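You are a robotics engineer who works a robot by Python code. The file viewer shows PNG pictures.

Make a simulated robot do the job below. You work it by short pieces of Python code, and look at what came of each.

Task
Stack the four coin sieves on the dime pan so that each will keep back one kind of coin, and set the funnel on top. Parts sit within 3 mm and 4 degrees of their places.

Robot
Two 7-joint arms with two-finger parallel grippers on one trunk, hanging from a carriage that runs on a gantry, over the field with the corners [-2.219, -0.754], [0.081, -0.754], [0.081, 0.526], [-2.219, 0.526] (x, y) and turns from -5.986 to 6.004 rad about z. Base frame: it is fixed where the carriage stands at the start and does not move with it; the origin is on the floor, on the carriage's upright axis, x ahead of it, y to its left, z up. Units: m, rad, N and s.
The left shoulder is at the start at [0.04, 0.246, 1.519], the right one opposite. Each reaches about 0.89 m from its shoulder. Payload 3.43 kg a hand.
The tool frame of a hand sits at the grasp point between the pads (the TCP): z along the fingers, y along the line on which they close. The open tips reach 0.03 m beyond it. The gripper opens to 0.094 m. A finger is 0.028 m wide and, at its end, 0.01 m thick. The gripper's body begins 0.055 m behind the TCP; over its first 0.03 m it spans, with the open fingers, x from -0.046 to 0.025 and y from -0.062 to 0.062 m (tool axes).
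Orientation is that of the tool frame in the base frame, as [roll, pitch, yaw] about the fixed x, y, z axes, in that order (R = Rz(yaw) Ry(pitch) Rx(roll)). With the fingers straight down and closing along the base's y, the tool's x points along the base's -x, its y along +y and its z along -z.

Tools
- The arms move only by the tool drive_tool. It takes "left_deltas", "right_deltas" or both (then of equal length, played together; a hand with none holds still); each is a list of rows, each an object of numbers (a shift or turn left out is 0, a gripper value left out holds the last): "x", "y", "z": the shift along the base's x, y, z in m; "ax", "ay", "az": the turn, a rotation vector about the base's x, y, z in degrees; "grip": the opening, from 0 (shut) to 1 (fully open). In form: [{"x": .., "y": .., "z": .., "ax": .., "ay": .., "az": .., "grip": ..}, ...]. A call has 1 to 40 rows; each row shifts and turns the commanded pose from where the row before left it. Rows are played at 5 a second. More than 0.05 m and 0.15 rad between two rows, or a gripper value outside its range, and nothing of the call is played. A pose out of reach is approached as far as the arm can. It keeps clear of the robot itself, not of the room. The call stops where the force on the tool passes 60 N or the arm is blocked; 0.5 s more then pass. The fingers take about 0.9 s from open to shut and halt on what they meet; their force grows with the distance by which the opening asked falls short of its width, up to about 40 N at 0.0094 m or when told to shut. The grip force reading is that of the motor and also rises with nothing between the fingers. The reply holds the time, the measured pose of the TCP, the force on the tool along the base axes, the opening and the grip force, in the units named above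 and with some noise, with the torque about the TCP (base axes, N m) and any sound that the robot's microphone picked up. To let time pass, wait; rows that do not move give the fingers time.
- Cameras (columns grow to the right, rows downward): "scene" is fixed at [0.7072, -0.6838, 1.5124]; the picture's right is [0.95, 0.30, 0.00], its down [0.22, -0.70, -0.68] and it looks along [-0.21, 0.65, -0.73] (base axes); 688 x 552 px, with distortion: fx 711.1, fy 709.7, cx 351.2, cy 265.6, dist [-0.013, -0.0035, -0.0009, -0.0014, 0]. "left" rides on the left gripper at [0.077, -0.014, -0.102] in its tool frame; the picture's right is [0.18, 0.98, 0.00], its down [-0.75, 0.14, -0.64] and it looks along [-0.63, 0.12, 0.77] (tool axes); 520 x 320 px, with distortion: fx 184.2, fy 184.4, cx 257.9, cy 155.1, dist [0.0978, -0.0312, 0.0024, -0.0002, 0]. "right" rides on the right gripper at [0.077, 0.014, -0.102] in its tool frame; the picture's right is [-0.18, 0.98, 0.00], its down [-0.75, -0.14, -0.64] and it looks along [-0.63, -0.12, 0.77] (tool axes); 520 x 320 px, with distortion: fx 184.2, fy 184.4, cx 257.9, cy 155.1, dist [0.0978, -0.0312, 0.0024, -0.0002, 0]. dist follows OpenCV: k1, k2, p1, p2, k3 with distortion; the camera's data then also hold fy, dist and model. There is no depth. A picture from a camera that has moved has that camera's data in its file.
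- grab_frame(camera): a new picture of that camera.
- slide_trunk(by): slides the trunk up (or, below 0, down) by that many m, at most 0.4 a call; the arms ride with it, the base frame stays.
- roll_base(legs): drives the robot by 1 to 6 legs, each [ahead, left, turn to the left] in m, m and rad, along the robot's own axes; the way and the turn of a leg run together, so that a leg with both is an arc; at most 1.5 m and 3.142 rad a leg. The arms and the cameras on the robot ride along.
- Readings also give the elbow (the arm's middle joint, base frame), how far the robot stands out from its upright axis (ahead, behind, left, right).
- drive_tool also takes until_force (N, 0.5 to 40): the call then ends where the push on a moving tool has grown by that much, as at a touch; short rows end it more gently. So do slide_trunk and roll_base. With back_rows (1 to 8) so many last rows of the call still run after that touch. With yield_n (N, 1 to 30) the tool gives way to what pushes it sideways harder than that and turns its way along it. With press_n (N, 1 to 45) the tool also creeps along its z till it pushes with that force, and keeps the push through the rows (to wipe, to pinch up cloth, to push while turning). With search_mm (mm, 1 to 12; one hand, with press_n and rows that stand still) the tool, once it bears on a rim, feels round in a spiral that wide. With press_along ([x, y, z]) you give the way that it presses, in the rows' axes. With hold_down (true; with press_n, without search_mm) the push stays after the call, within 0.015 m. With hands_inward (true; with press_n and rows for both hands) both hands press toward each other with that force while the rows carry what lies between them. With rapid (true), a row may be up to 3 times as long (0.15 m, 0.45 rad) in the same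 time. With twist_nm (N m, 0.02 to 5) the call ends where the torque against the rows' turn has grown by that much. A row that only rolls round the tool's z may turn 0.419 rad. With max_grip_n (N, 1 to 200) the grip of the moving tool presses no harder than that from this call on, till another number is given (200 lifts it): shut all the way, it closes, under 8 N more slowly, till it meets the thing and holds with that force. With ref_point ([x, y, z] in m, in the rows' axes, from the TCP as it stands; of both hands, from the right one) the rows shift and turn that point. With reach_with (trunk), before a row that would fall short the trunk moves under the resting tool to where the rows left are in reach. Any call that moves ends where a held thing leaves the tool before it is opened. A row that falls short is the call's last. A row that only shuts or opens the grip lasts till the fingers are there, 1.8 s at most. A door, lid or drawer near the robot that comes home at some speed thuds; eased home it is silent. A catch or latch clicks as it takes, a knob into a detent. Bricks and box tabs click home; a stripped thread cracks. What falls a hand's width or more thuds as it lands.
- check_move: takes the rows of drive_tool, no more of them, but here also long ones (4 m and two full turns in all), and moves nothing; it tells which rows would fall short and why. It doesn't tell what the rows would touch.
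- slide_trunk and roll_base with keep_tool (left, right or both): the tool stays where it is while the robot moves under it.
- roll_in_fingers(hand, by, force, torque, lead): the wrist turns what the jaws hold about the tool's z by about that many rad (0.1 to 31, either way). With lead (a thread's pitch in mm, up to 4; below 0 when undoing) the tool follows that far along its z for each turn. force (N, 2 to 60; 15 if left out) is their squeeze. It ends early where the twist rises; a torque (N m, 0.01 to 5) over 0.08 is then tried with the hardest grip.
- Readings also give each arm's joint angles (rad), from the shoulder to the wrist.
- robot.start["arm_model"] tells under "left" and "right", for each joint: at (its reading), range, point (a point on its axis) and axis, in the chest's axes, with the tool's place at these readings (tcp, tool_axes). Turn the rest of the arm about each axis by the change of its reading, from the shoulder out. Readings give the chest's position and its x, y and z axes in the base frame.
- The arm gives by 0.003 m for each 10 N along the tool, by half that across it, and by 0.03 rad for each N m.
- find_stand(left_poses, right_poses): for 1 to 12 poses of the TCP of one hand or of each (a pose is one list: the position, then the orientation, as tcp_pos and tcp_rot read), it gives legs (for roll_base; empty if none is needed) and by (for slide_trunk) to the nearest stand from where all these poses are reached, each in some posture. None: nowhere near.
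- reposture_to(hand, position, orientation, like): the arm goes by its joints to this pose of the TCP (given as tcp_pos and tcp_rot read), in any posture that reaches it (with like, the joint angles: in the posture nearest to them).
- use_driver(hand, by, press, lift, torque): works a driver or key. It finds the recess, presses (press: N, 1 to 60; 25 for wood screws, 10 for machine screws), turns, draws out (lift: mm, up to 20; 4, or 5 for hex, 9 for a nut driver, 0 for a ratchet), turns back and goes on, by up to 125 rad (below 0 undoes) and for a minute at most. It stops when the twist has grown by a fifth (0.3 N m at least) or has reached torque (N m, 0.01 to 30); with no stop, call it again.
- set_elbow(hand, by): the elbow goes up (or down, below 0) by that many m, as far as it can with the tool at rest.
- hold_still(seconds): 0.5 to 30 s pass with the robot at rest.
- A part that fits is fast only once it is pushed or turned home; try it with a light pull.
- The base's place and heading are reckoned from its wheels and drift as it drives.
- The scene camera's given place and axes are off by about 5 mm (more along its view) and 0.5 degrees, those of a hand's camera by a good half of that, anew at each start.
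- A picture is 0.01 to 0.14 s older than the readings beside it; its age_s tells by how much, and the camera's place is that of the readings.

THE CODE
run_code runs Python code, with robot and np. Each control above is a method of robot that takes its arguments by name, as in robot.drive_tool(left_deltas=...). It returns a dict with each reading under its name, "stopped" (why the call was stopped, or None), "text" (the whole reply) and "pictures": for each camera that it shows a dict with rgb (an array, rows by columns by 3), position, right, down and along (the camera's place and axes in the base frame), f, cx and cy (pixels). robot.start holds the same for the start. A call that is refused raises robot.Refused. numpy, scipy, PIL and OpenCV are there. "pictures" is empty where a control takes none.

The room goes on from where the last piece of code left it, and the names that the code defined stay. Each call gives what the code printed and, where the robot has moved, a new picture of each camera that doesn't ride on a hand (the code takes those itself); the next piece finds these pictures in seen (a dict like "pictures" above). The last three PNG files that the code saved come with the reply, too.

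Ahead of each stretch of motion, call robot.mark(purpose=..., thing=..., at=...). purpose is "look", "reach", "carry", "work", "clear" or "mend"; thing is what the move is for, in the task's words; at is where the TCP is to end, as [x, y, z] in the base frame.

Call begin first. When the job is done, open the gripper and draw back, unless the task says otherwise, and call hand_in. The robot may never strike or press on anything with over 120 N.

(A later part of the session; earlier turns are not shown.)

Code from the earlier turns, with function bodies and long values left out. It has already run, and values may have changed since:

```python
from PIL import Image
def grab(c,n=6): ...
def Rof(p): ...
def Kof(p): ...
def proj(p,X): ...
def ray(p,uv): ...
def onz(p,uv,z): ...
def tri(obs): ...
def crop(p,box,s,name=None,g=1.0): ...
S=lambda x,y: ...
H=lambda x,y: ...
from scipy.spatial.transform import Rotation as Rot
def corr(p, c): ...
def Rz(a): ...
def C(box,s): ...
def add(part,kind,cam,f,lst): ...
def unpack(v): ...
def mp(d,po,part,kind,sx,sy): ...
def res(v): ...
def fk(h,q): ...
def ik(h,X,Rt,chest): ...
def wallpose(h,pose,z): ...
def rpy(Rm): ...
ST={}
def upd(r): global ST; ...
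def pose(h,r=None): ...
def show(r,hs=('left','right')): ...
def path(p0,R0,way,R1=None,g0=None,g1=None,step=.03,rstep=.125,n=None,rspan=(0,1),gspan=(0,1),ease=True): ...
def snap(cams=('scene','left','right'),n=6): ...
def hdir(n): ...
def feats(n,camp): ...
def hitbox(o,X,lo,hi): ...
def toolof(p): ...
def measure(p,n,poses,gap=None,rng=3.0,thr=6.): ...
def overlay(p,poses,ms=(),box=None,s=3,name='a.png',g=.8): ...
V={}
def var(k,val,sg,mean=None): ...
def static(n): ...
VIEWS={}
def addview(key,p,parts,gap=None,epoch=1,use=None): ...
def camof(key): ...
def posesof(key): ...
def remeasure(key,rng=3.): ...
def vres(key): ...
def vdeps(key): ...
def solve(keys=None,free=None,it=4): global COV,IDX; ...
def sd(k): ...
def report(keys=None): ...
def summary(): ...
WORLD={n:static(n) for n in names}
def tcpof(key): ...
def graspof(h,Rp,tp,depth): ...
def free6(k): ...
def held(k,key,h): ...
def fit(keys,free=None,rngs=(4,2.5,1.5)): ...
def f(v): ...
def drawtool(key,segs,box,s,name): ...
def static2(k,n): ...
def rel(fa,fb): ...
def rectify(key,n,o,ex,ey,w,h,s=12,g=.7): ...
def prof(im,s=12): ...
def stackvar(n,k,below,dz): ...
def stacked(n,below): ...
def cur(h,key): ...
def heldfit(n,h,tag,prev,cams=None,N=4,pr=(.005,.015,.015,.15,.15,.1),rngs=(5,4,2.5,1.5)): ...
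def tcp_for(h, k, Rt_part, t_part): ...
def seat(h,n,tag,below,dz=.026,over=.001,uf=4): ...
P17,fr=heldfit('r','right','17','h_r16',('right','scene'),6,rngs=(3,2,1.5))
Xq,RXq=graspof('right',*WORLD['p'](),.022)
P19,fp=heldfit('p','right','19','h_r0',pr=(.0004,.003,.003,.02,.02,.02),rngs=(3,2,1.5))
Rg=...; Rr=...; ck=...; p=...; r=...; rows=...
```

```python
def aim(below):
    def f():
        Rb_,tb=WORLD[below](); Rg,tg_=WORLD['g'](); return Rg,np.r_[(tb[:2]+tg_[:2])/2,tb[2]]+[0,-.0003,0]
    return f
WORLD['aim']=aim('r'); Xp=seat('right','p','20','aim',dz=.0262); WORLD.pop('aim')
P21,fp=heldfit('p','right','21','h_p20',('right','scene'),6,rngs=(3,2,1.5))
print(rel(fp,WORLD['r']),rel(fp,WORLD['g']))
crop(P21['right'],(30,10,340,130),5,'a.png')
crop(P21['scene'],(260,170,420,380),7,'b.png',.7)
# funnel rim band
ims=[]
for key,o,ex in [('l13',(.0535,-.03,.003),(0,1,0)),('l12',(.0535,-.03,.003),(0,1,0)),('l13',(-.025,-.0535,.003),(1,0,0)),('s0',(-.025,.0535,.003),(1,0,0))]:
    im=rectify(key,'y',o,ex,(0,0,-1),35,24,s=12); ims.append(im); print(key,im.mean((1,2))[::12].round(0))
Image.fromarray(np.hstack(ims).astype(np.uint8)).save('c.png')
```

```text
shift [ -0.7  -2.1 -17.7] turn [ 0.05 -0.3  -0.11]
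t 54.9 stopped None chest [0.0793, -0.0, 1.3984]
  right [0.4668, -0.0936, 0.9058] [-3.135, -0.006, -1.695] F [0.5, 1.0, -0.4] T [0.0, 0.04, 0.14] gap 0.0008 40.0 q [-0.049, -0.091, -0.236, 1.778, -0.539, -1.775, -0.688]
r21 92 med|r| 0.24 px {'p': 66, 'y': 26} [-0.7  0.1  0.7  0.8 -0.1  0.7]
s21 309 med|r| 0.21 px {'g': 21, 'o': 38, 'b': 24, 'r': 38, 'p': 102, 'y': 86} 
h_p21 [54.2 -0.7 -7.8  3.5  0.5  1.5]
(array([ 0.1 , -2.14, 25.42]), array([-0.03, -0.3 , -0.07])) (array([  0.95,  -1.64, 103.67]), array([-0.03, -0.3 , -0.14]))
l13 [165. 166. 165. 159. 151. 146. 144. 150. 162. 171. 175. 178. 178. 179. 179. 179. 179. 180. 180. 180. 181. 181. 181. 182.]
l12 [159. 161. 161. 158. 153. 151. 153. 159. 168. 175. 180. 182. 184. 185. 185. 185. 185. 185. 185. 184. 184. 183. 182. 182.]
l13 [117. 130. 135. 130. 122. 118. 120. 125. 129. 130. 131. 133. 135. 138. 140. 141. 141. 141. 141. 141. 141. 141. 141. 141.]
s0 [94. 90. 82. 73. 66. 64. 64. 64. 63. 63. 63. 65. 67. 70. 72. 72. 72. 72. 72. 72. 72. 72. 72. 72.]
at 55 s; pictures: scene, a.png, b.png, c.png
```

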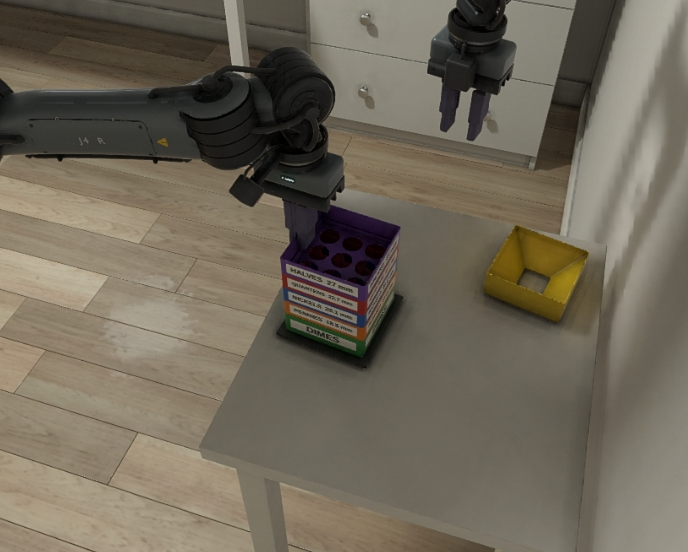

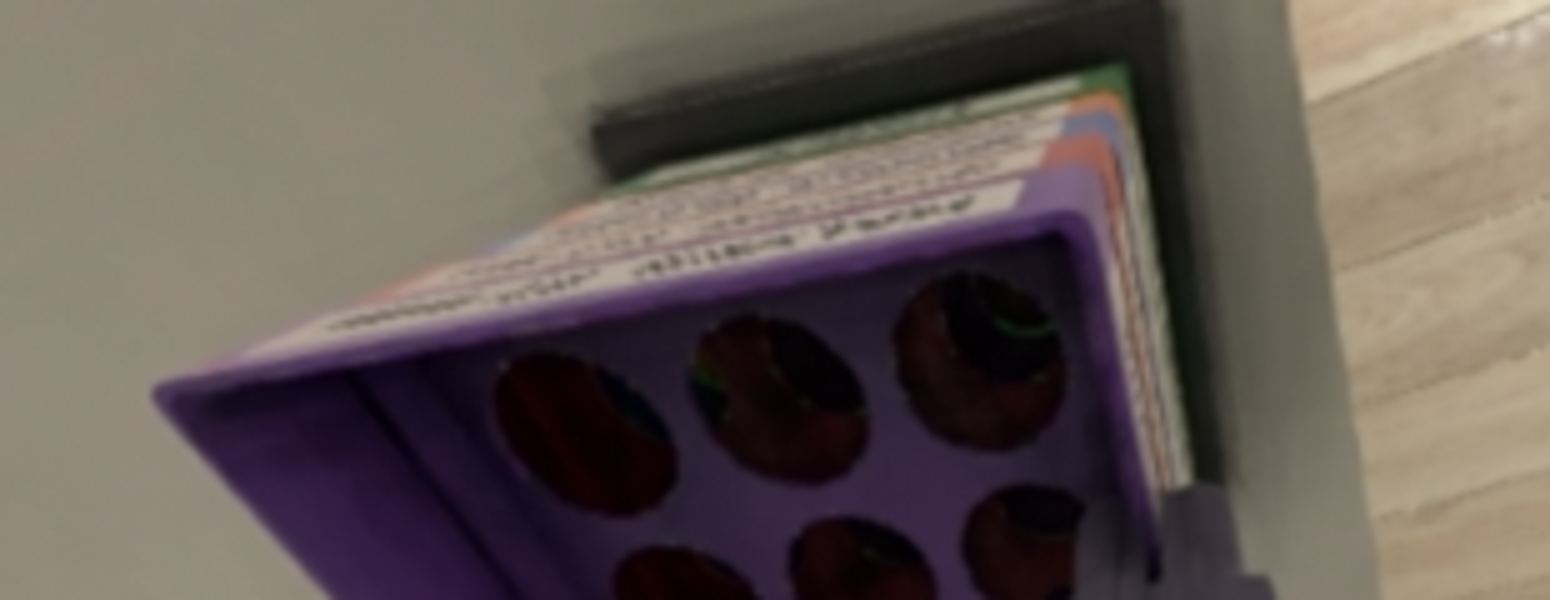

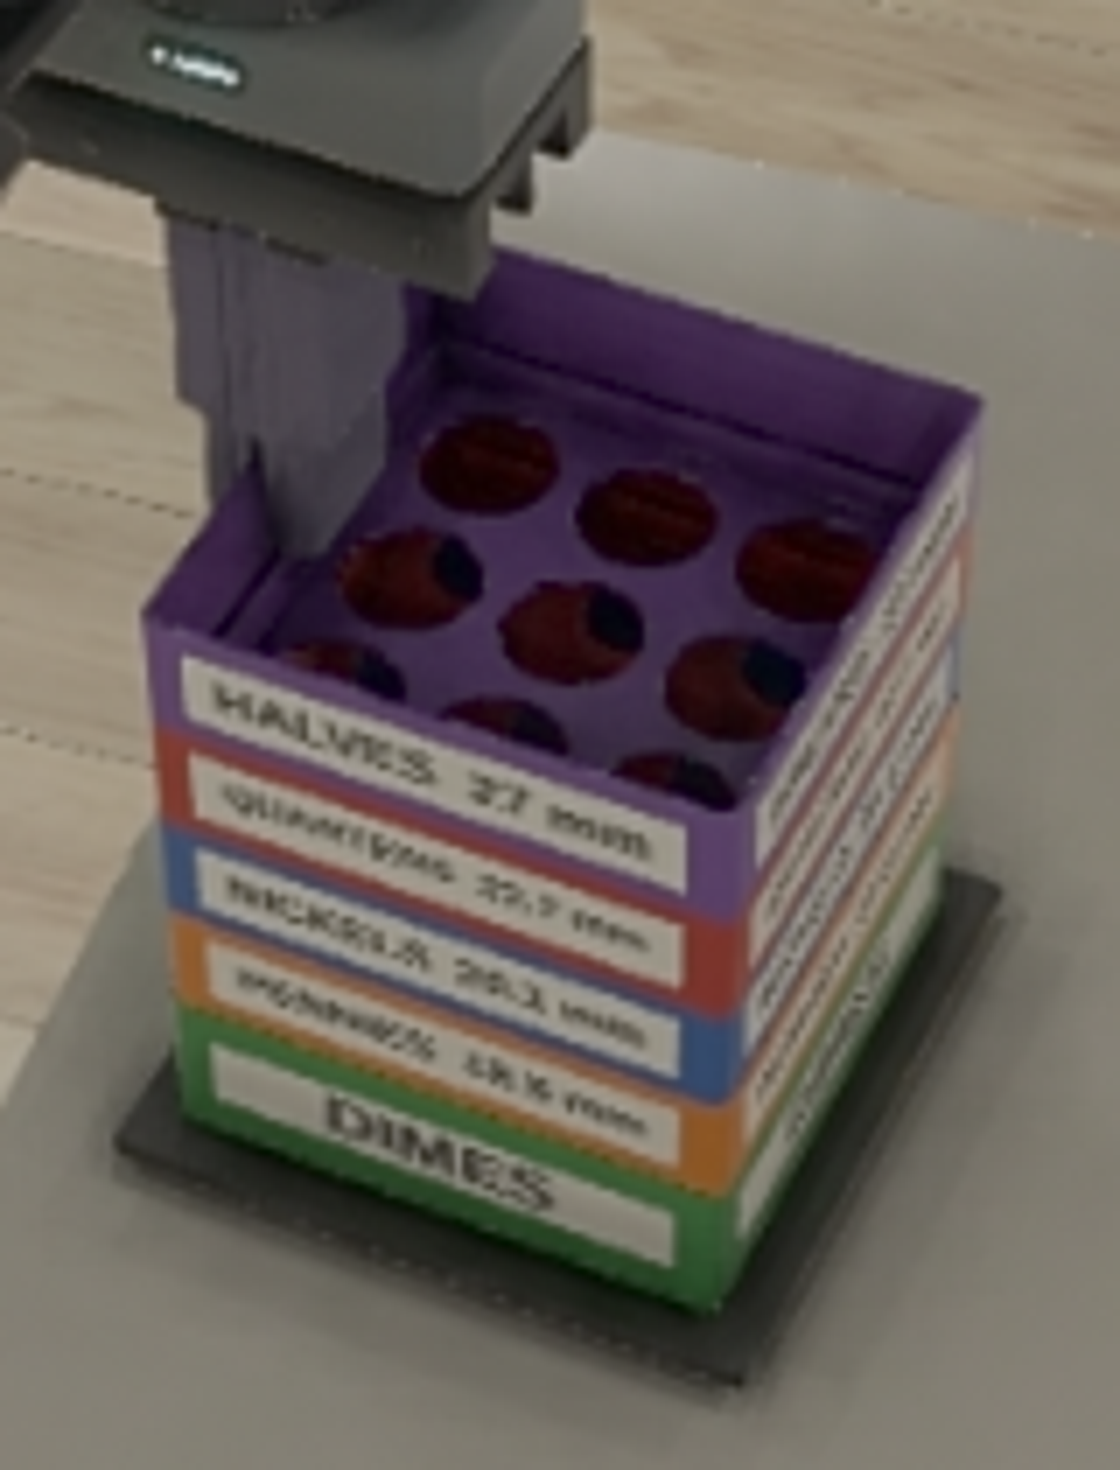

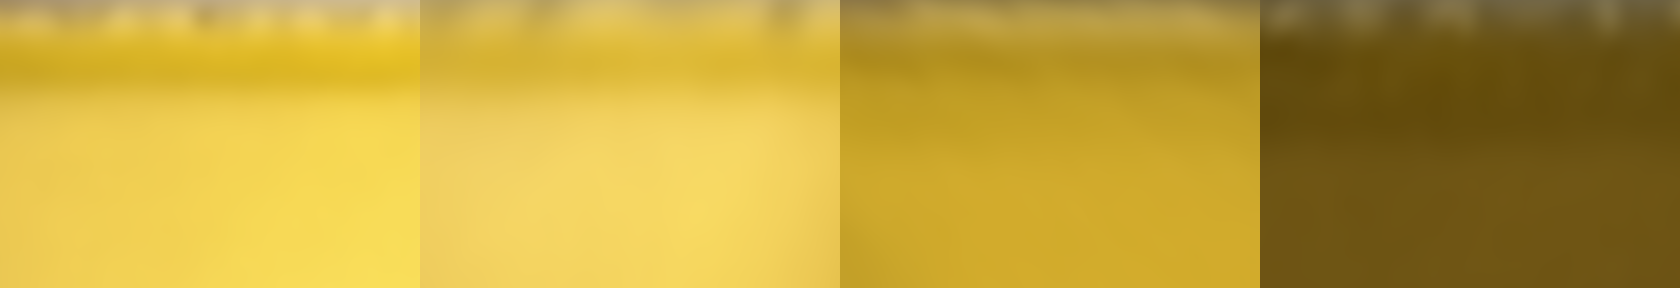

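```python
d=Rg@np.array([-.0003,.0013,.0003])
r=upd(robot.drive_tool(right_deltas=[dict(x=float(d[0]),y=float(d[1]),z=float(d[2])),dict(grip=.2)])); show(r,['right'])
pr,Rr=pose('right'); pl,Rl=pose('left')
Xy,RXy=graspof('left',*WORLD['y'](),.0045); print(Xy)
robot.mark(purpose='reach',thing='funnel',at=Xy.tolist())
rrows=path(pr,Rr,[pr+[0,-.001,.03],pr+[-.003,-.035,.048],[.45,-.32,.955]],None,.2,.6,step=.032,gspan=(.3,1)); n=len(rrows)
lrows=path(pl,Rl,[Xy*[1,1,0]+[0,0,.945]],RXy,n=n)
ck=robot.check_move(left_deltas=lrows,right_deltas=rrows)['text']; print(n,ck); print((pr+np.cumsum([[w['x'],w['y'],w['z']] for w in rrows],0)).round(3))
if 'every row' in ck:
    r=upd(robot.drive_tool(left_deltas=lrows,right_deltas=rrows)); show(r)
    if r['stopped'] is None and r['left_tcp_pos'][2]>.94:
        r=upd(robot.slide_trunk(by=-.085)); show(r)
    stacked('p','r'); P22=snap()
    addview('l22',P22['left'],WORLD,r['left_finger_gap']); addview('r22',P22['right'],WORLD,r['right_finger_gap']); addview('s22',P22['scene'],WORLD,use=['g','o','b','r','p'])
    fit(['l22','r22','s22'],['n_l22','n_r22','k_p','k_r']); report(['l22','r22','s22']); print(V['k_r'][0]*1000,V['k_p'][0]*1000)
    overlay(camof('l22'),posesof('l22'),VIEWS['l22']['ms'],(0,0,520,240),3,'a.png')
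    crop(P22['left'],(200,20,440,200),7,'b.png',1.3)
```

```text
t 55.7 stopped None chest [0.0794, -0.0002, 1.3984]
  right [0.4659, -0.0915, 0.9073] [-3.135, -0.006, -1.695] F [0.5, 0.1, -0.1] T [-0.01, 0.01, 0.01] gap 0.0189 0.0 q [-0.049, -0.093, -0.237, 1.78, -0.539, -1.778, -0.686]
[0.70746692 0.05585439 0.82207162]
11 every row is in reach
[[ 0.466 -0.092  0.924]
 [ 0.466 -0.093  0.94 ]
 [ 0.464 -0.116  0.953]
 [ 0.462 -0.143  0.955]
 [ 0.459 -0.171  0.955]
 [ 0.457 -0.2    0.955]
 [ 0.455 -0.23   0.955]
 [ 0.454 -0.258  0.955]
 [ 0.452 -0.283  0.955]
 [ 0.451 -0.304  0.955]
 [ 0.45  -0.32   0.955]]
t 58.3 stopped None chest [0.0795, 0.0, 1.4004]
  left [0.7063, 0.0554, 0.9459] [-3.14, -0.002, 1.357] F [0.3, -0.2, 0.0] T [0.04, 0.03, -0.01] gap 0.028 0.0 q [1.325, -0.286, -2.505, 0.29, -0.97, 0.696, 0.705]
  right [0.4506, -0.319, 0.9541] [-3.137, 0.004, -1.697] F [0.0, -0.1, 0.5] T [-0.01, 0.02, 0.0] gap 0.0567 0.1 q [-0.059, -0.202, 0.435, 2.014, -0.485, -1.908, -1.435]
t 59.9 stopped None chest [0.0805, -0.0007, 1.3132]
  left [0.7072, 0.0561, 0.8599] [3.139, -0.001, 1.358] F [0.3, -0.4, 0.6] T [0.02, 0.06, 0.0] gap 0.028 0.1 q [1.328, -0.284, -2.494, 0.29, -0.977, 0.688, 0.696]
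  right [0.4493, -0.3207, 0.8695] [-3.137, 0.002, -1.697] F [0.1, -0.3, -0.4] T [0.01, -0.02, -0.02] gap 0.0567 0.1 q [-0.066, -0.192, 0.421, 2.021, -0.456, -1.909, -1.449]
l22 95 med|r| 0.13 px {'g': 18, 'y': 77} [ 0.7  0.7 -0.5 -0.1  1.   2.1]
r22 0  {} [0. 0. 0. 0. 0. 0.]
s22 235 med|r| 0.19 px {'g': 20, 'o': 38, 'b': 23, 'r': 37, 'p': 117} 
[ 0.2095323  -0.46693278 25.9948719   1.94789345] [ 0.84273449 -0.8894415  25.84397843  1.14820131]
at 60 s; pictures: scene, a.png, b.png
```

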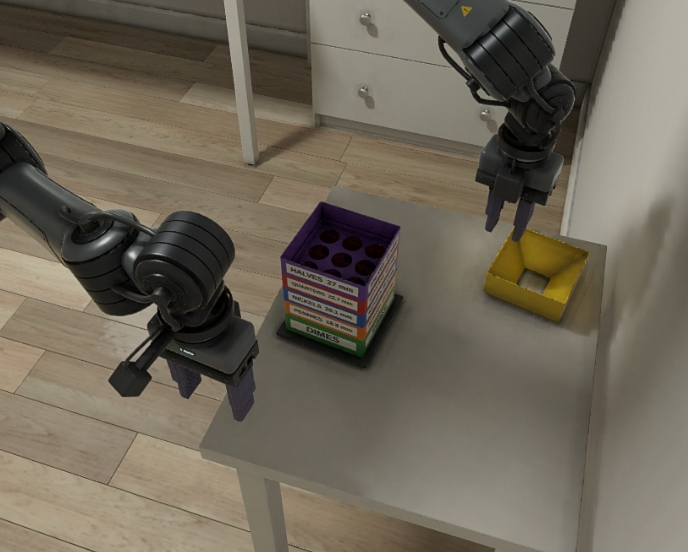

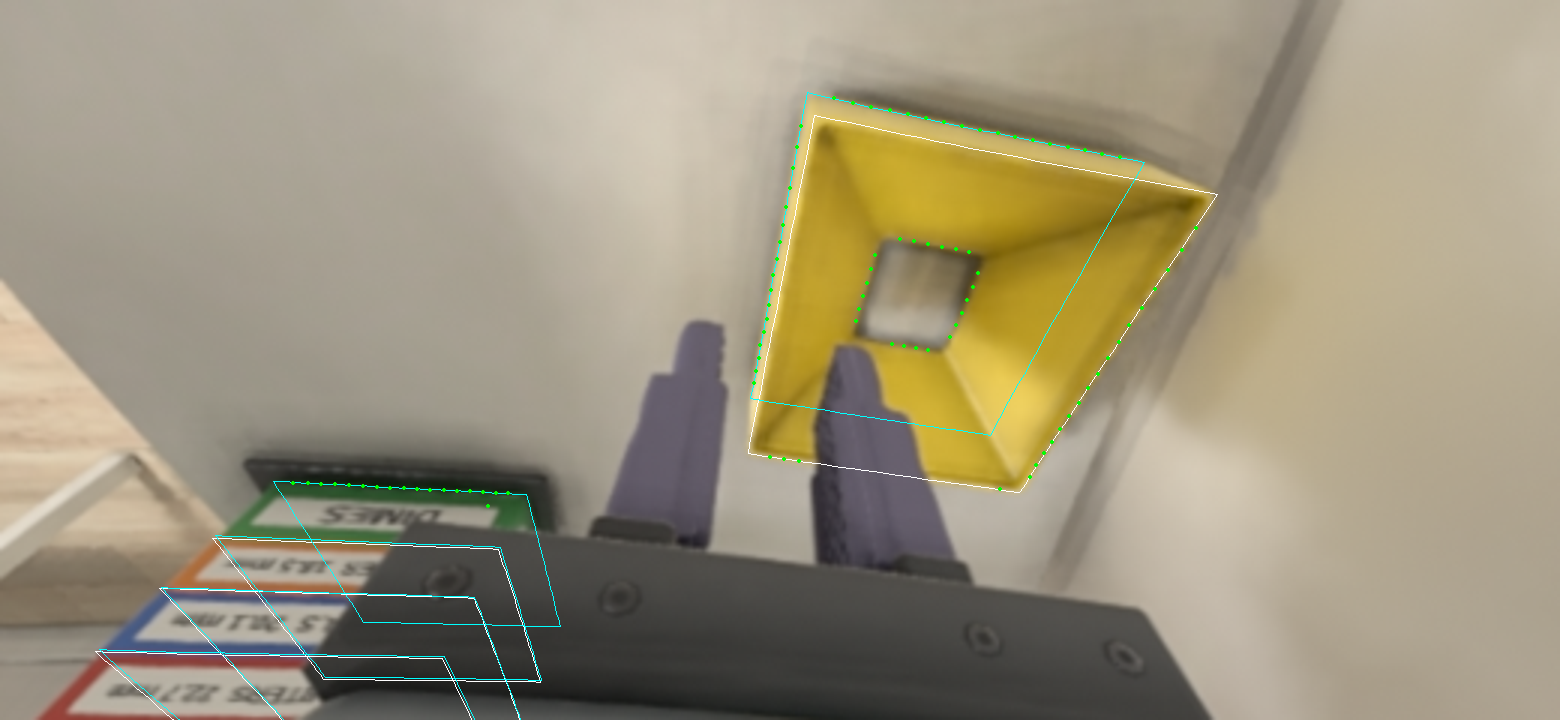

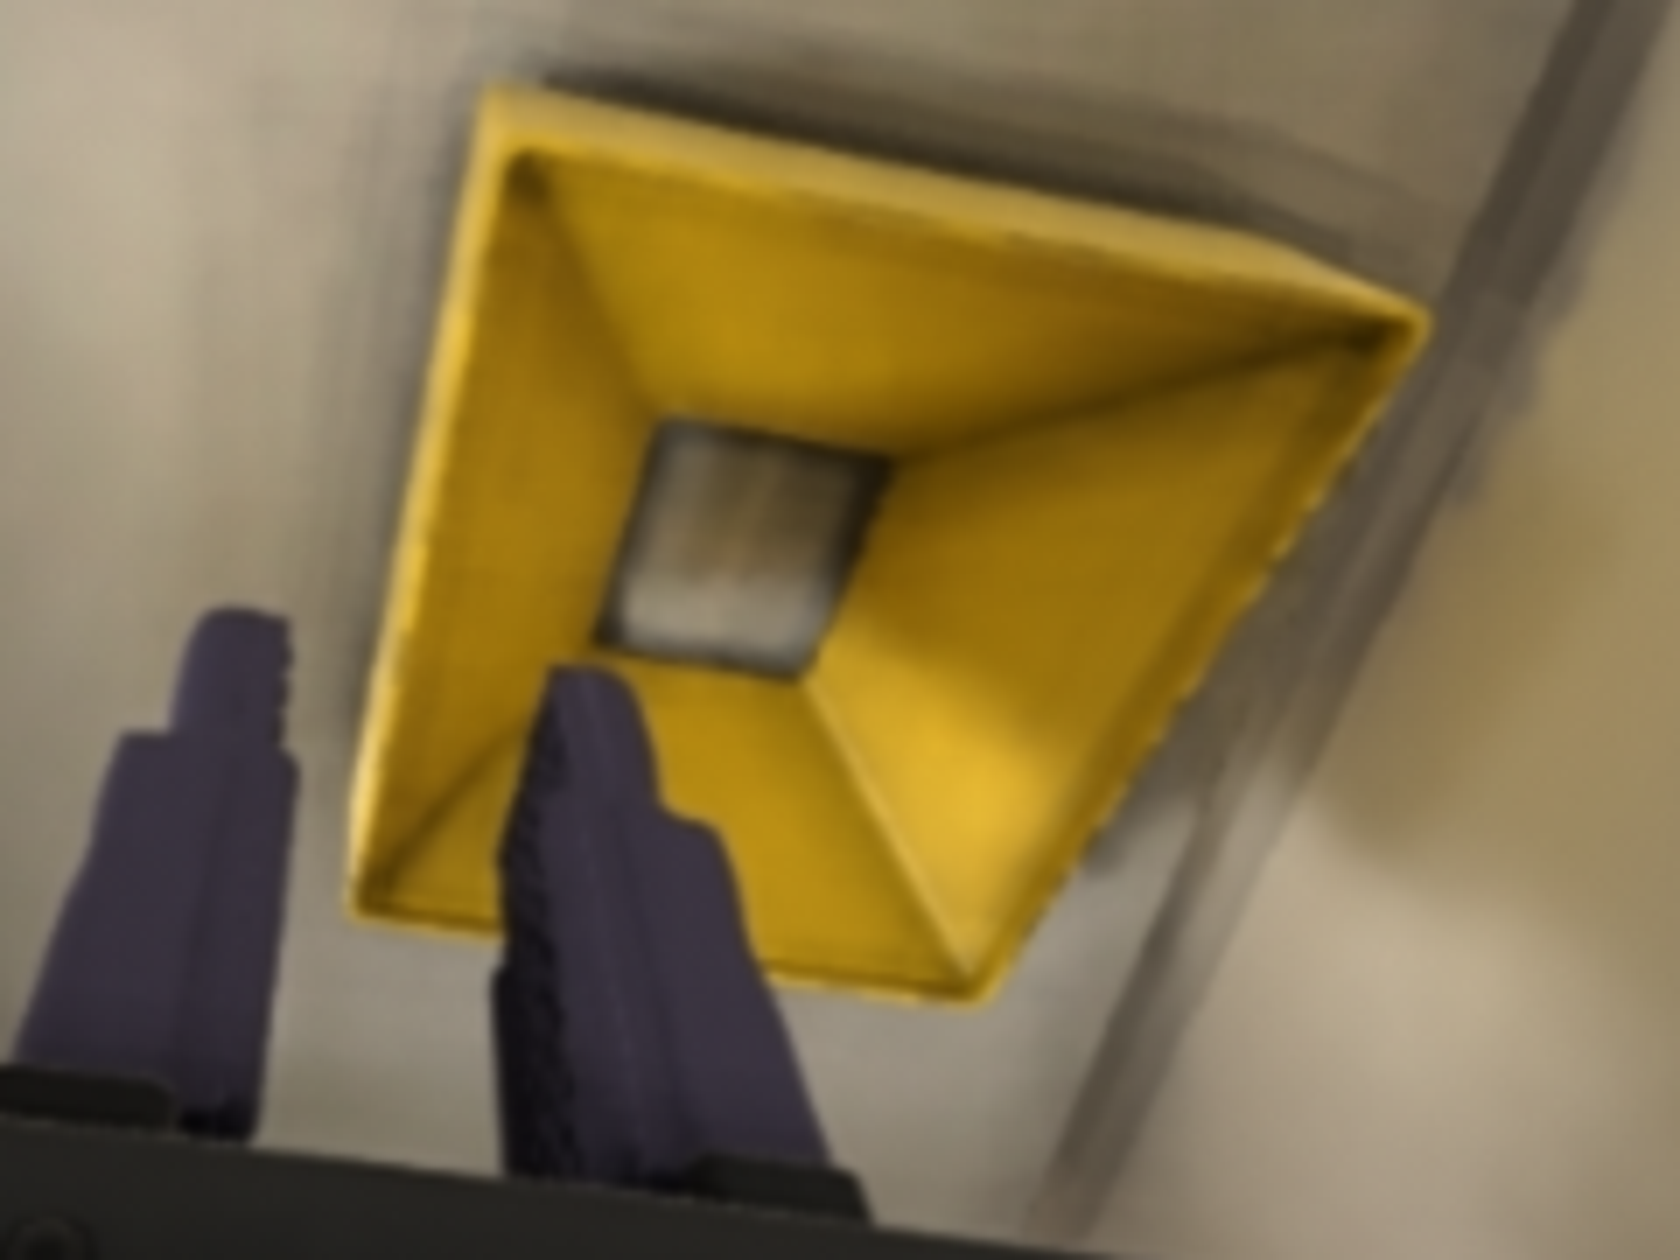

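```python
for k in ['l10','l11','r15','r16','r17','r20','r21','s10','s11','s16','s17','s20','s21','r22']: VIEWS.pop(k,None)
fit(list(VIEWS),None,(1.5,)); summary()
for n in 'obrp': print(n,(V['k_'+n][0]*1000).round(1))
ims=[]
for key,o,ex in [('l22',(.0535,-.03,.003),(0,1,0)),('l22',(.0535,.0,.003),(0,1,0)),('l13',(.0535,-.03,.003),(0,1,0)),('l7',(.0535,-.04,.003),(0,1,0)),('l22',(.015,-.0535,.003),(1,0,0))]:
    im=rectify(key,'y',o,ex,(0,0,-1),28,20,s=12); ims.append(im); print(key,im.mean((1,2))[::12].round(0))
Image.fromarray(np.hstack(ims).astype(np.uint8)).save('c.png')
g=ST['left_finger_gap']/2; segs=[]
for sg in(-1,1):
    y=sg*g; segs.append([[.014,y,-.05],[.014,y,.03],[-.014,y,.03],[-.014,y,-.05]]); segs.append([[.014,y,.03],[.014,y+sg*.01,.03],[.014,y+sg*.01,.005]])
drawtool('l22',segs,(195,95,325,195),12,'b.png')
p,Rl=cur('left','l22'); Xy,RXy=graspof('left',*WORLD['y'](),.0045); print(p,Xy)
print(robot.check_move(left_deltas=path(p,Rl,[Xy],RXy,step=.015))['text'])
```

```text
{'W': np.float64(110.9), 'Hw': np.float64(26.7), 'Hf': np.float64(31.9), 'tf': np.float64(0.5), 'pitch': np.float64(31.8), 'Ll': np.float64(47.3), 'Lt': np.float64(4.9), 'Lb': np.float64(21.7), 'Hg': np.float64(35.4), 'Lgt': np.float64(8.7), 'Lgb': np.float64(26.3), 'Hy': np.float64(38.7), 'Ty': np.float64(20.2), 'Hty': np.float64(40.3), 'zs': np.float64(784.2), 'zg': np.float64(793.9), 'zy': np.float64(796.2)}
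sd z [1.06239381 1.0711478  1.0668196 ]
g [ 0.5195 -0.0985] -6.81 [0.3 0.4 2. ]
o [ 0.7158 -0.2716] -2.52 [0.4 0.5 2.1]
b [0.6016 0.0625] -10.31 [0.4 0.4 2. ]
r [ 0.773  -0.1048] -9.09 [0.3 0.5 1.8]
p [ 0.5215 -0.2557] -3.16 [0.4 0.4 1.5]
y [0.7605 0.0445] -12.25 [0.4 0.5 2.1]
scene [2.8 2.  6. ] [ 0.16  0.55 -0.48]
left [-0.3 -0.4  0.7] [0.17 0.05 0.21]
right [-2.8  1.7 -0.5] [-0.25 -0.11  0.09]
base0 [-0.66963652  0.39171526 -0.00786746] bias [0.20498718 0.13960094 0.09642548]
o [ 0.2  0.3 25.8 -2. ]
b [-0.2 -0.2 26.3 -0.7]
r [ 0.7  0.1 26.1 -0.1]
p [ 0.4 -1.5 25.8  2.7]
l22 [117. 114. 112. 109. 106. 104. 105. 108. 111. 115. 119. 122. 126. 130. 134. 136. 137. 137. 138. 138.]
l22 [106. 109. 108. 104. 100.  97.  96.  95.  95.  96.  98. 101. 105. 108. 110. 111. 111. 111. 110. 111.]
l13 [161. 163. 164. 158. 150. 144. 143. 149. 161. 169. 174. 176. 177. 177. 177. 178. 178. 179. 179. 179.]
l7 [173. 170. 167. 154. 141. 134. 130. 135. 148. 155. 157. 157. 157. 156. 155. 154. 152. 151. 149. 148.]
l22 [153. 149. 137. 123. 111. 107. 110. 117. 122. 124. 124. 123. 124. 125. 127. 128. 129. 130. 130. 130.]
  cam-vs-reading [-1.2  0.2  2.1] [ 0.  -0.2  2.1]
[0.70638857 0.05622175 0.86133987] [0.70773014 0.05595664 0.82168841]
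left hand would fall short: row 2, 3 (row 2: joint 3 at its end (1 is at the shoulder); short by 0.014 m and 0.0 rad; another posture of the arm reaches the last pose; with reach_with the robot looks for a place from which the rows are in reach)
at 60 s; pictures: scene, c.png, b.png
```

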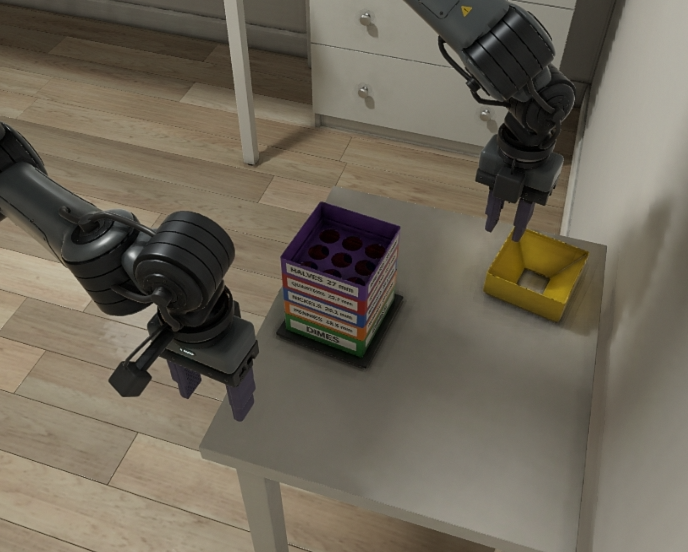

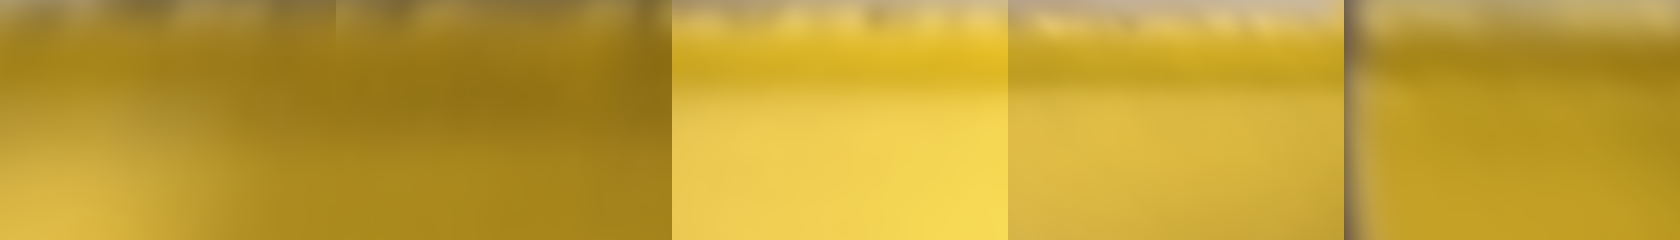

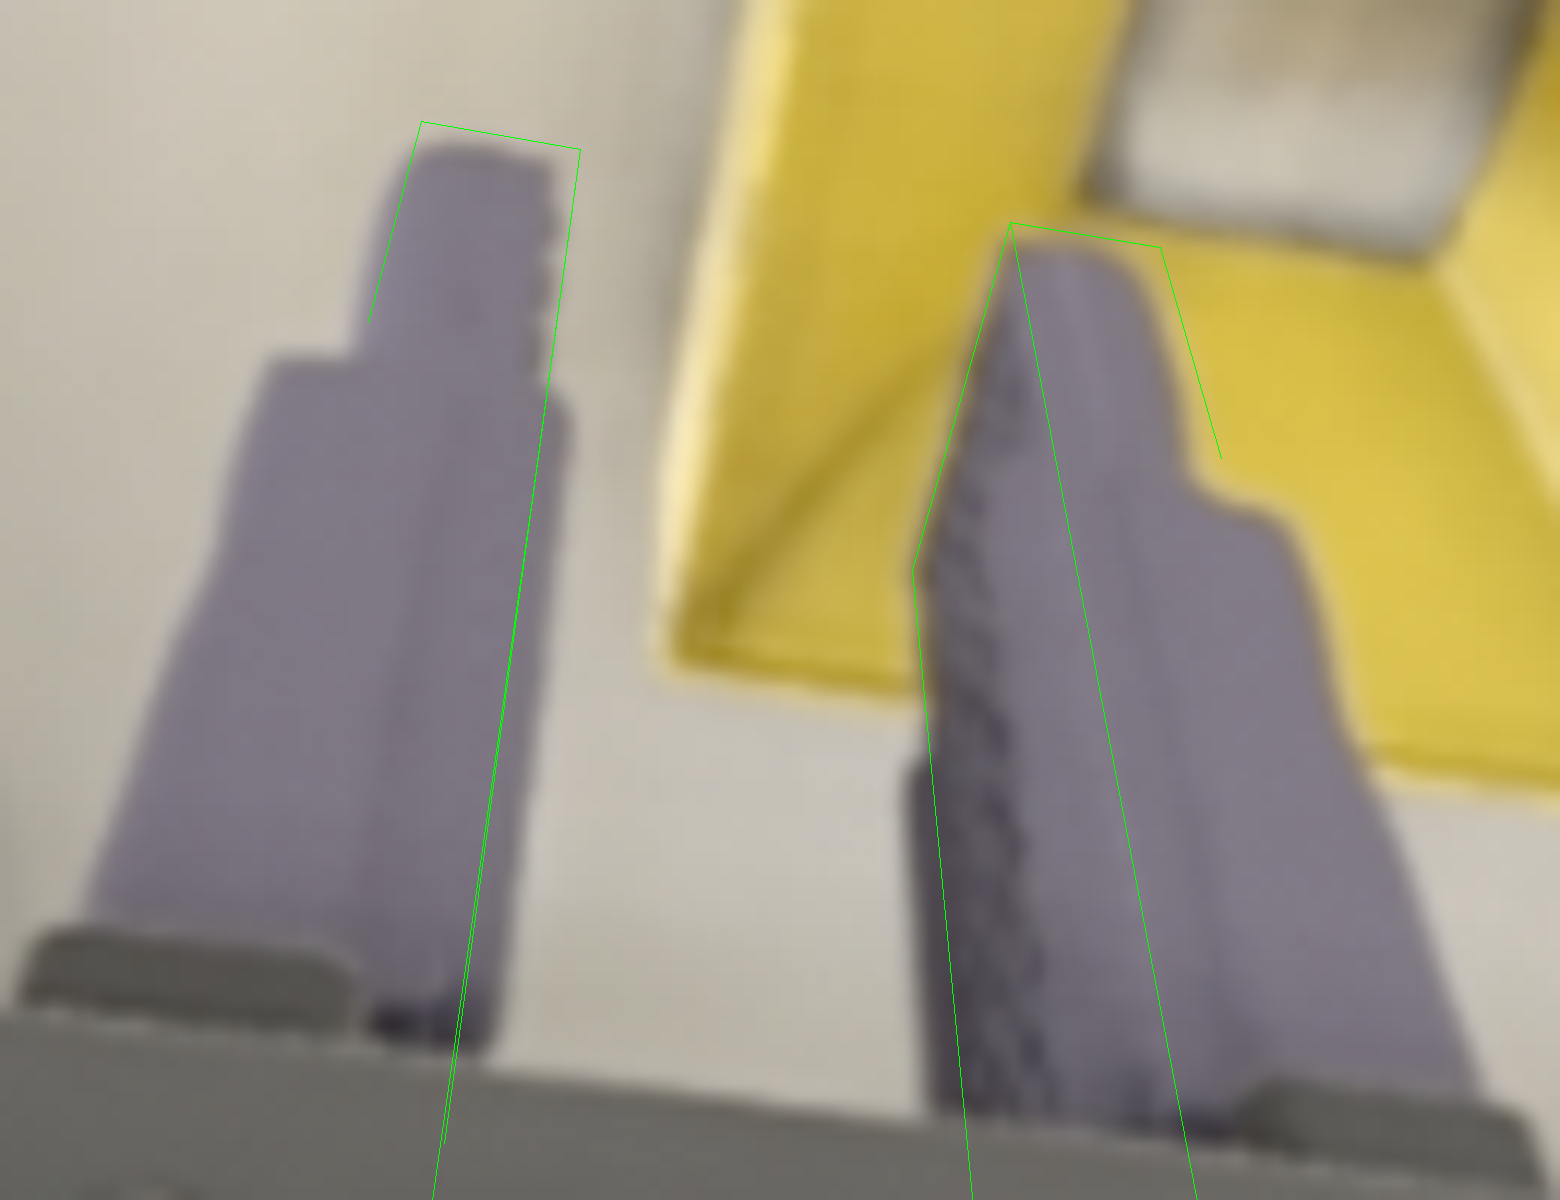

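```python
r=upd(robot.slide_trunk(by=-.038)); show(r)
P23=snap(('left',)); addview('l23',P23['left'],WORLD,r['left_finger_gap']); fit(['l23'],['n_l23']); report(['l23'])
pc,Rc=tcpof('l23'); p,Rl=cur('left','l23'); Xy,RXy=graspof('left',*WORLD['y'](),.0052); print(pc,p,Xy,np.degrees(Rot.from_matrix(RXy@Rl.T).as_rotvec()))
rows=path(pc,Rl,[Xy],RXy,.3,.14,n=2,ease=False)+[dict(grip=0.),dict(),dict()]
ck=robot.check_move(left_deltas=rows)['text']; print(ck)
if 'every row' in ck and np.linalg.norm(Xy-pc)<.007:
    r=upd(robot.drive_tool(left_deltas=rows)); show(r,['left'])
    var('h_y0',[.0542,0,-.025,0,0,0],1)
    P24,fy=heldfit('y','left','24','h_y0',pr=(.002,.003,.003,.02,.02,.02),rngs=(3,2,1.5),N=6)
    print(rel(fy,WORLD['y']))
    crop(P24['left'],(200,20,480,220),6,'a.png',1.2)
```

```text
t 61.0 stopped None chest [0.0793, -0.0001, 1.2753]
  left [0.7067, 0.0553, 0.8217] [3.141, -0.001, 1.359] F [-0.1, -0.2, 0.8] T [0.02, 0.02, 0.04] gap 0.028 0.0 q [1.326, -0.284, -2.492, 0.288, -0.979, 0.688, 0.693]
  right [0.4499, -0.32, 0.831] [-3.137, 0.002, -1.697] F [-0.6, 0.8, 0.4] T [-0.01, 0.01, 0.01] gap 0.0567 0.1 q [-0.066, -0.192, 0.421, 2.019, -0.459, -1.909, -1.447]
l23 71 med|r| 0.12 px {'y': 71} [ 0.2  0.1 -0.8 -0.3  0.7 -0.2]
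  cam-vs-reading [-0.9  0.4  2.4] [ 1.3 -2.1 -0.3]
[0.70580948 0.05573752 0.82405041] [0.70607664 0.05560626 0.82334529] [0.70773014 0.05595664 0.82098841] [-0.08526101  0.10440987 -0.10988052]
every row is in reach
t 63.9 stopped None chest [0.0794, -0.0002, 1.2749]
  left [0.7084, 0.0547, 0.82] [3.139, 0.001, 1.359] F [0.0, -1.4, 2.1] T [0.07, -0.09, -0.04] gap 0.0028 16.8 q [1.346, -0.272, -2.531, 0.342, -0.923, 0.703, 0.759]
l24 69 med|r| 0.08 px {'y': 69} [-0. -0. -0.  0. -0. -0.]
h_y24 [ 53.6   0.1 -25.9   1.5  11.4  -4.4]
(array([ 0.25,  2.22, -0.34]), array([ 0.14,  0.42, -0.1 ]))
at 64 s; pictures: scene, a.png
```

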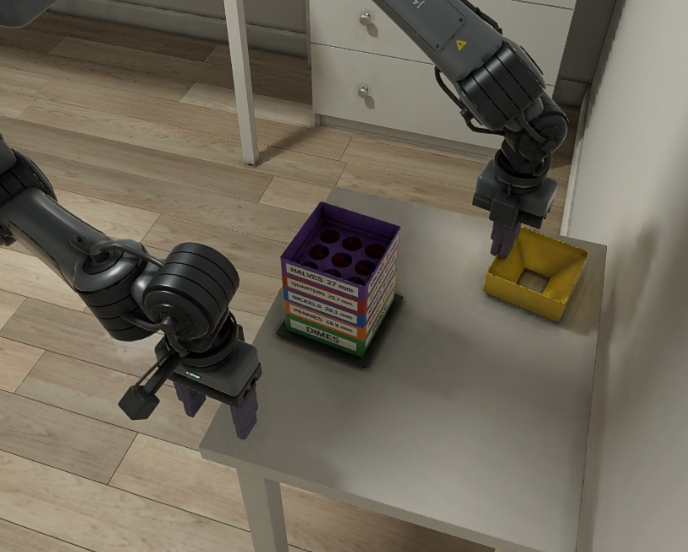

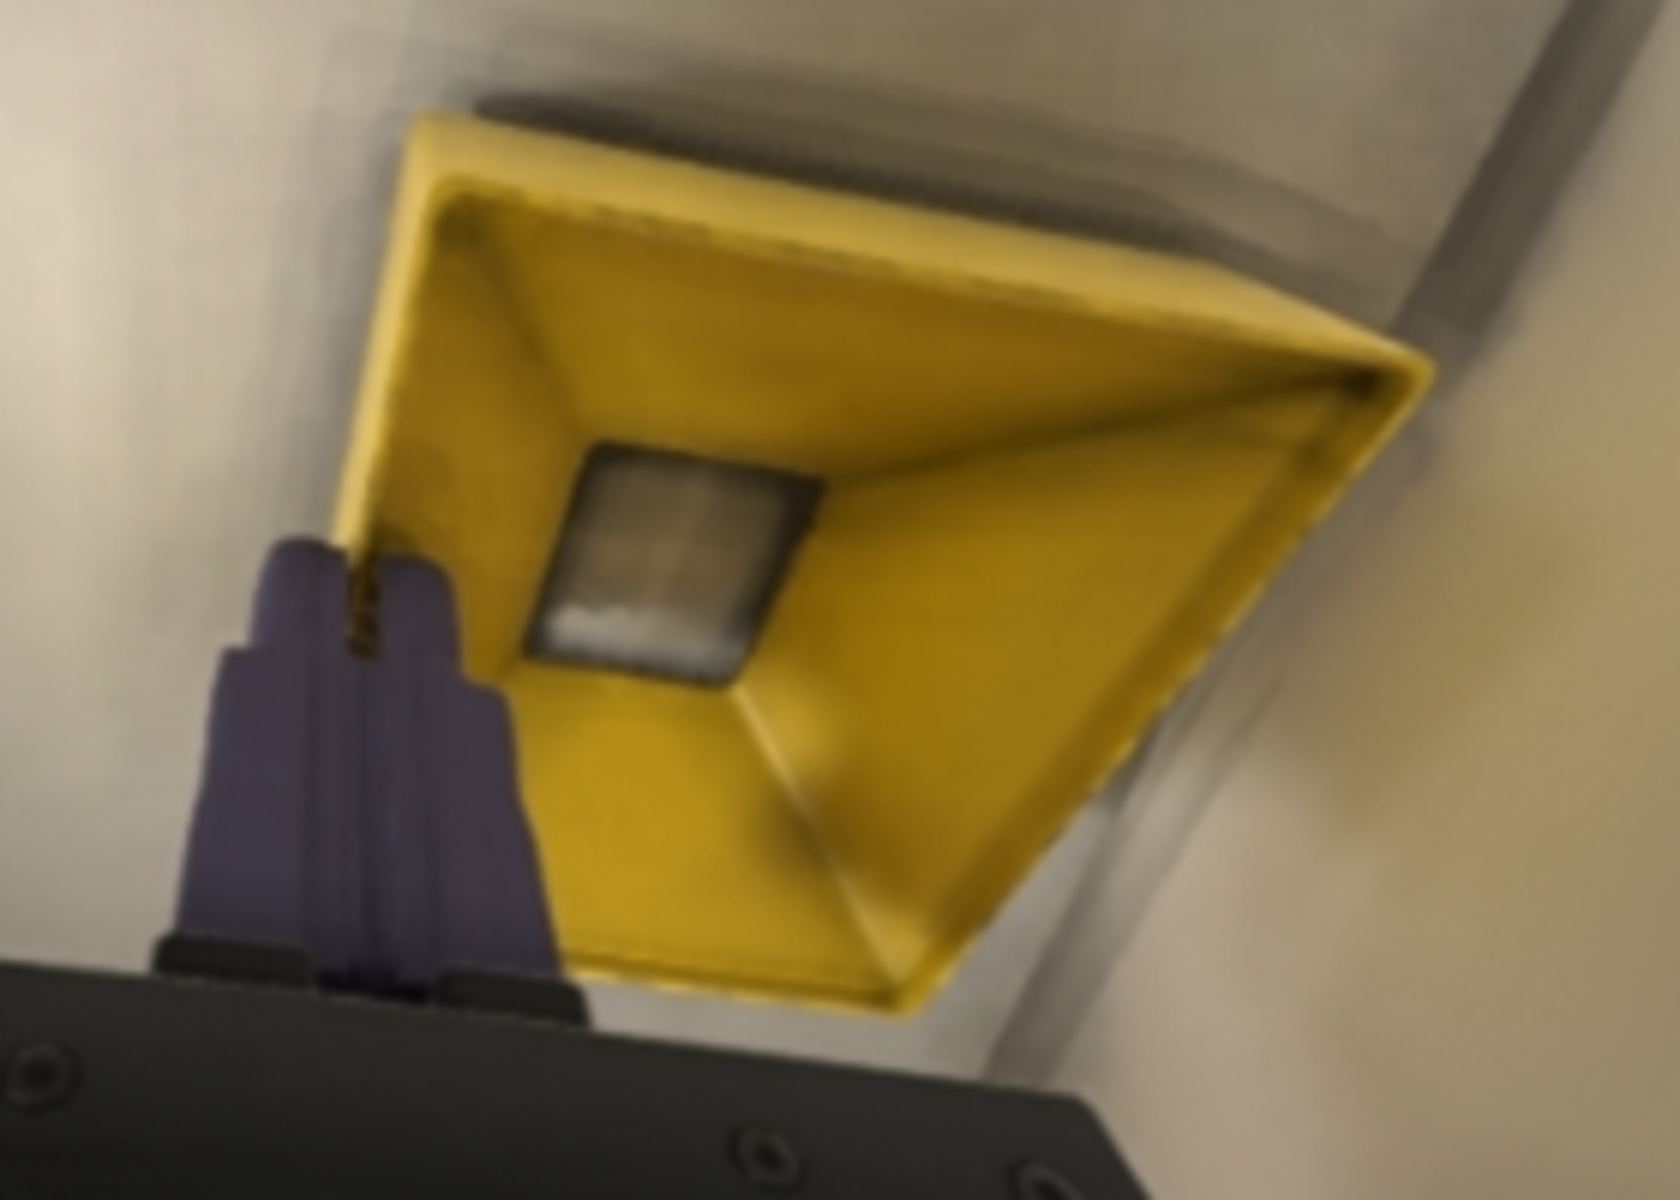

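```python
Rq,tq=WORLD['p'](); Xp,Rp_=tcp_for('left','h_y24',Rg,tq+[0,0,.038])
robot.mark(purpose='carry',thing='funnel',at=Xp.tolist())
r=upd(robot.drive_tool(left_deltas=[dict(grip=0.),dict(),dict()],max_grip_n=200)); show(r,['left'])
P25,fy=heldfit('y','left','25','h_y24',pr=(.002,.003,.003,.03,.05,.03),rngs=(3,2,1.5))
crop(P25['left'],(200,20,480,220),5,'a.png',1.2)
```

```text
t 64.6 stopped None chest [0.0793, 0.0, 1.2749]
  left [0.7085, 0.0544, 0.82] [3.136, 0.0, 1.358] F [0.4, 1.0, 3.5] T [0.05, -0.13, -0.03] gap 0.0022 40.0 q [1.347, -0.271, -2.52, 0.344, -0.927, 0.691, 0.752]
l25 69 med|r| 0.11 px {'y': 69} [ 0. -0.  0. -0.  0.  0.]
h_y25 [ 53.7   0.2 -25.9   1.5  18.9  -3.8]
at 65 s; pictures: scene, a.png
```

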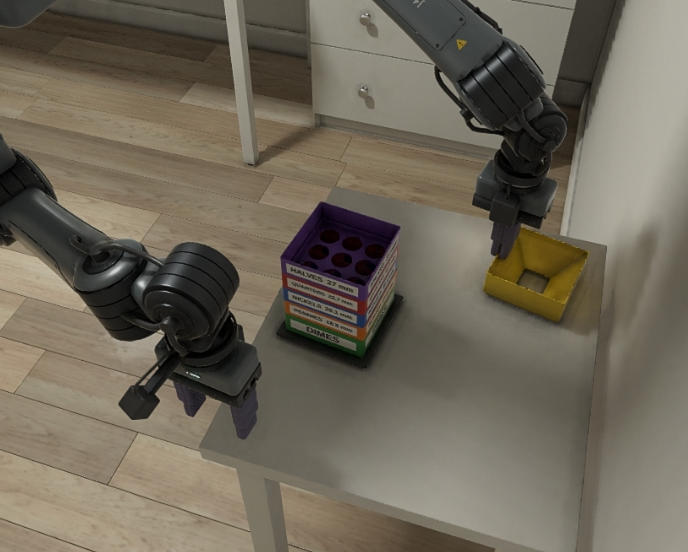

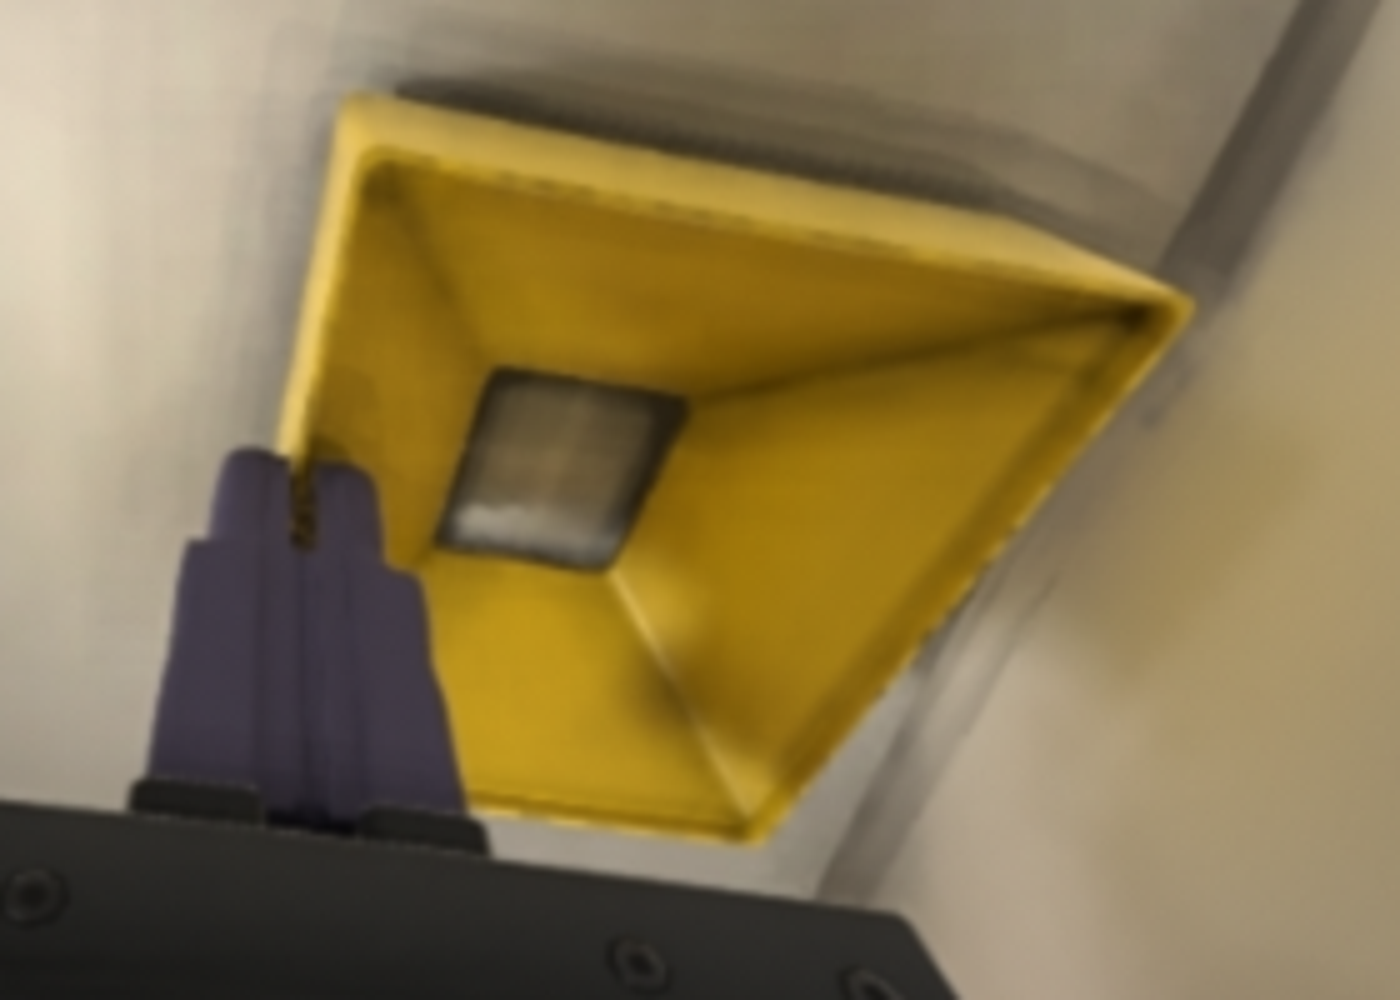

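```python
r=upd(robot.drive_tool(left_deltas=[dict(z=.002),dict(z=.003),dict(z=.0035),dict(z=.0035),dict(),dict()])); show(r,['left'])
P26,fy=heldfit('y','left','26','h_y25',('left','scene'),pr=(.003,.004,.006,.06,.15,.04),rngs=(7,5,3,2,1.5))
print(rel(fy,WORLD['y']))
overlay(camof('l26'),posesof('l26'),VIEWS['l26']['ms'],(200,20,480,220),5,'a.png',1.2)
overlay(camof('s26'),posesof('s26'),VIEWS['s26']['ms'],(465,190,605,335),8,'b.png')
```

```text
t 65.9 stopped None chest [0.0792, -0.0001, 1.2749]
  left [0.7078, 0.0555, 0.8315] [3.137, 0.001, 1.359] F [0.2, 0.1, 1.2] T [0.02, 0.02, 0.01] gap 0.0017 39.7 q [1.377, -0.253, -2.45, 0.38, -0.979, 0.648, 0.712]
l26 69 med|r| 0.11 px {'y': 69} [ 0.8  0.1 -0.2 -0.   0.5  0.3]
s26 327 med|r| 0.18 px {'g': 20, 'o': 50, 'b': 24, 'r': 38, 'p': 120, 'y': 75} 
h_y26 [ 53.9   0.1 -31.8   3.6 110.7  -3. ]
(array([-0.79,  0.39,  4.22]), array([0.39, 6.13, 0.01]))
at 66 s; pictures: scene, a.png, b.png
```

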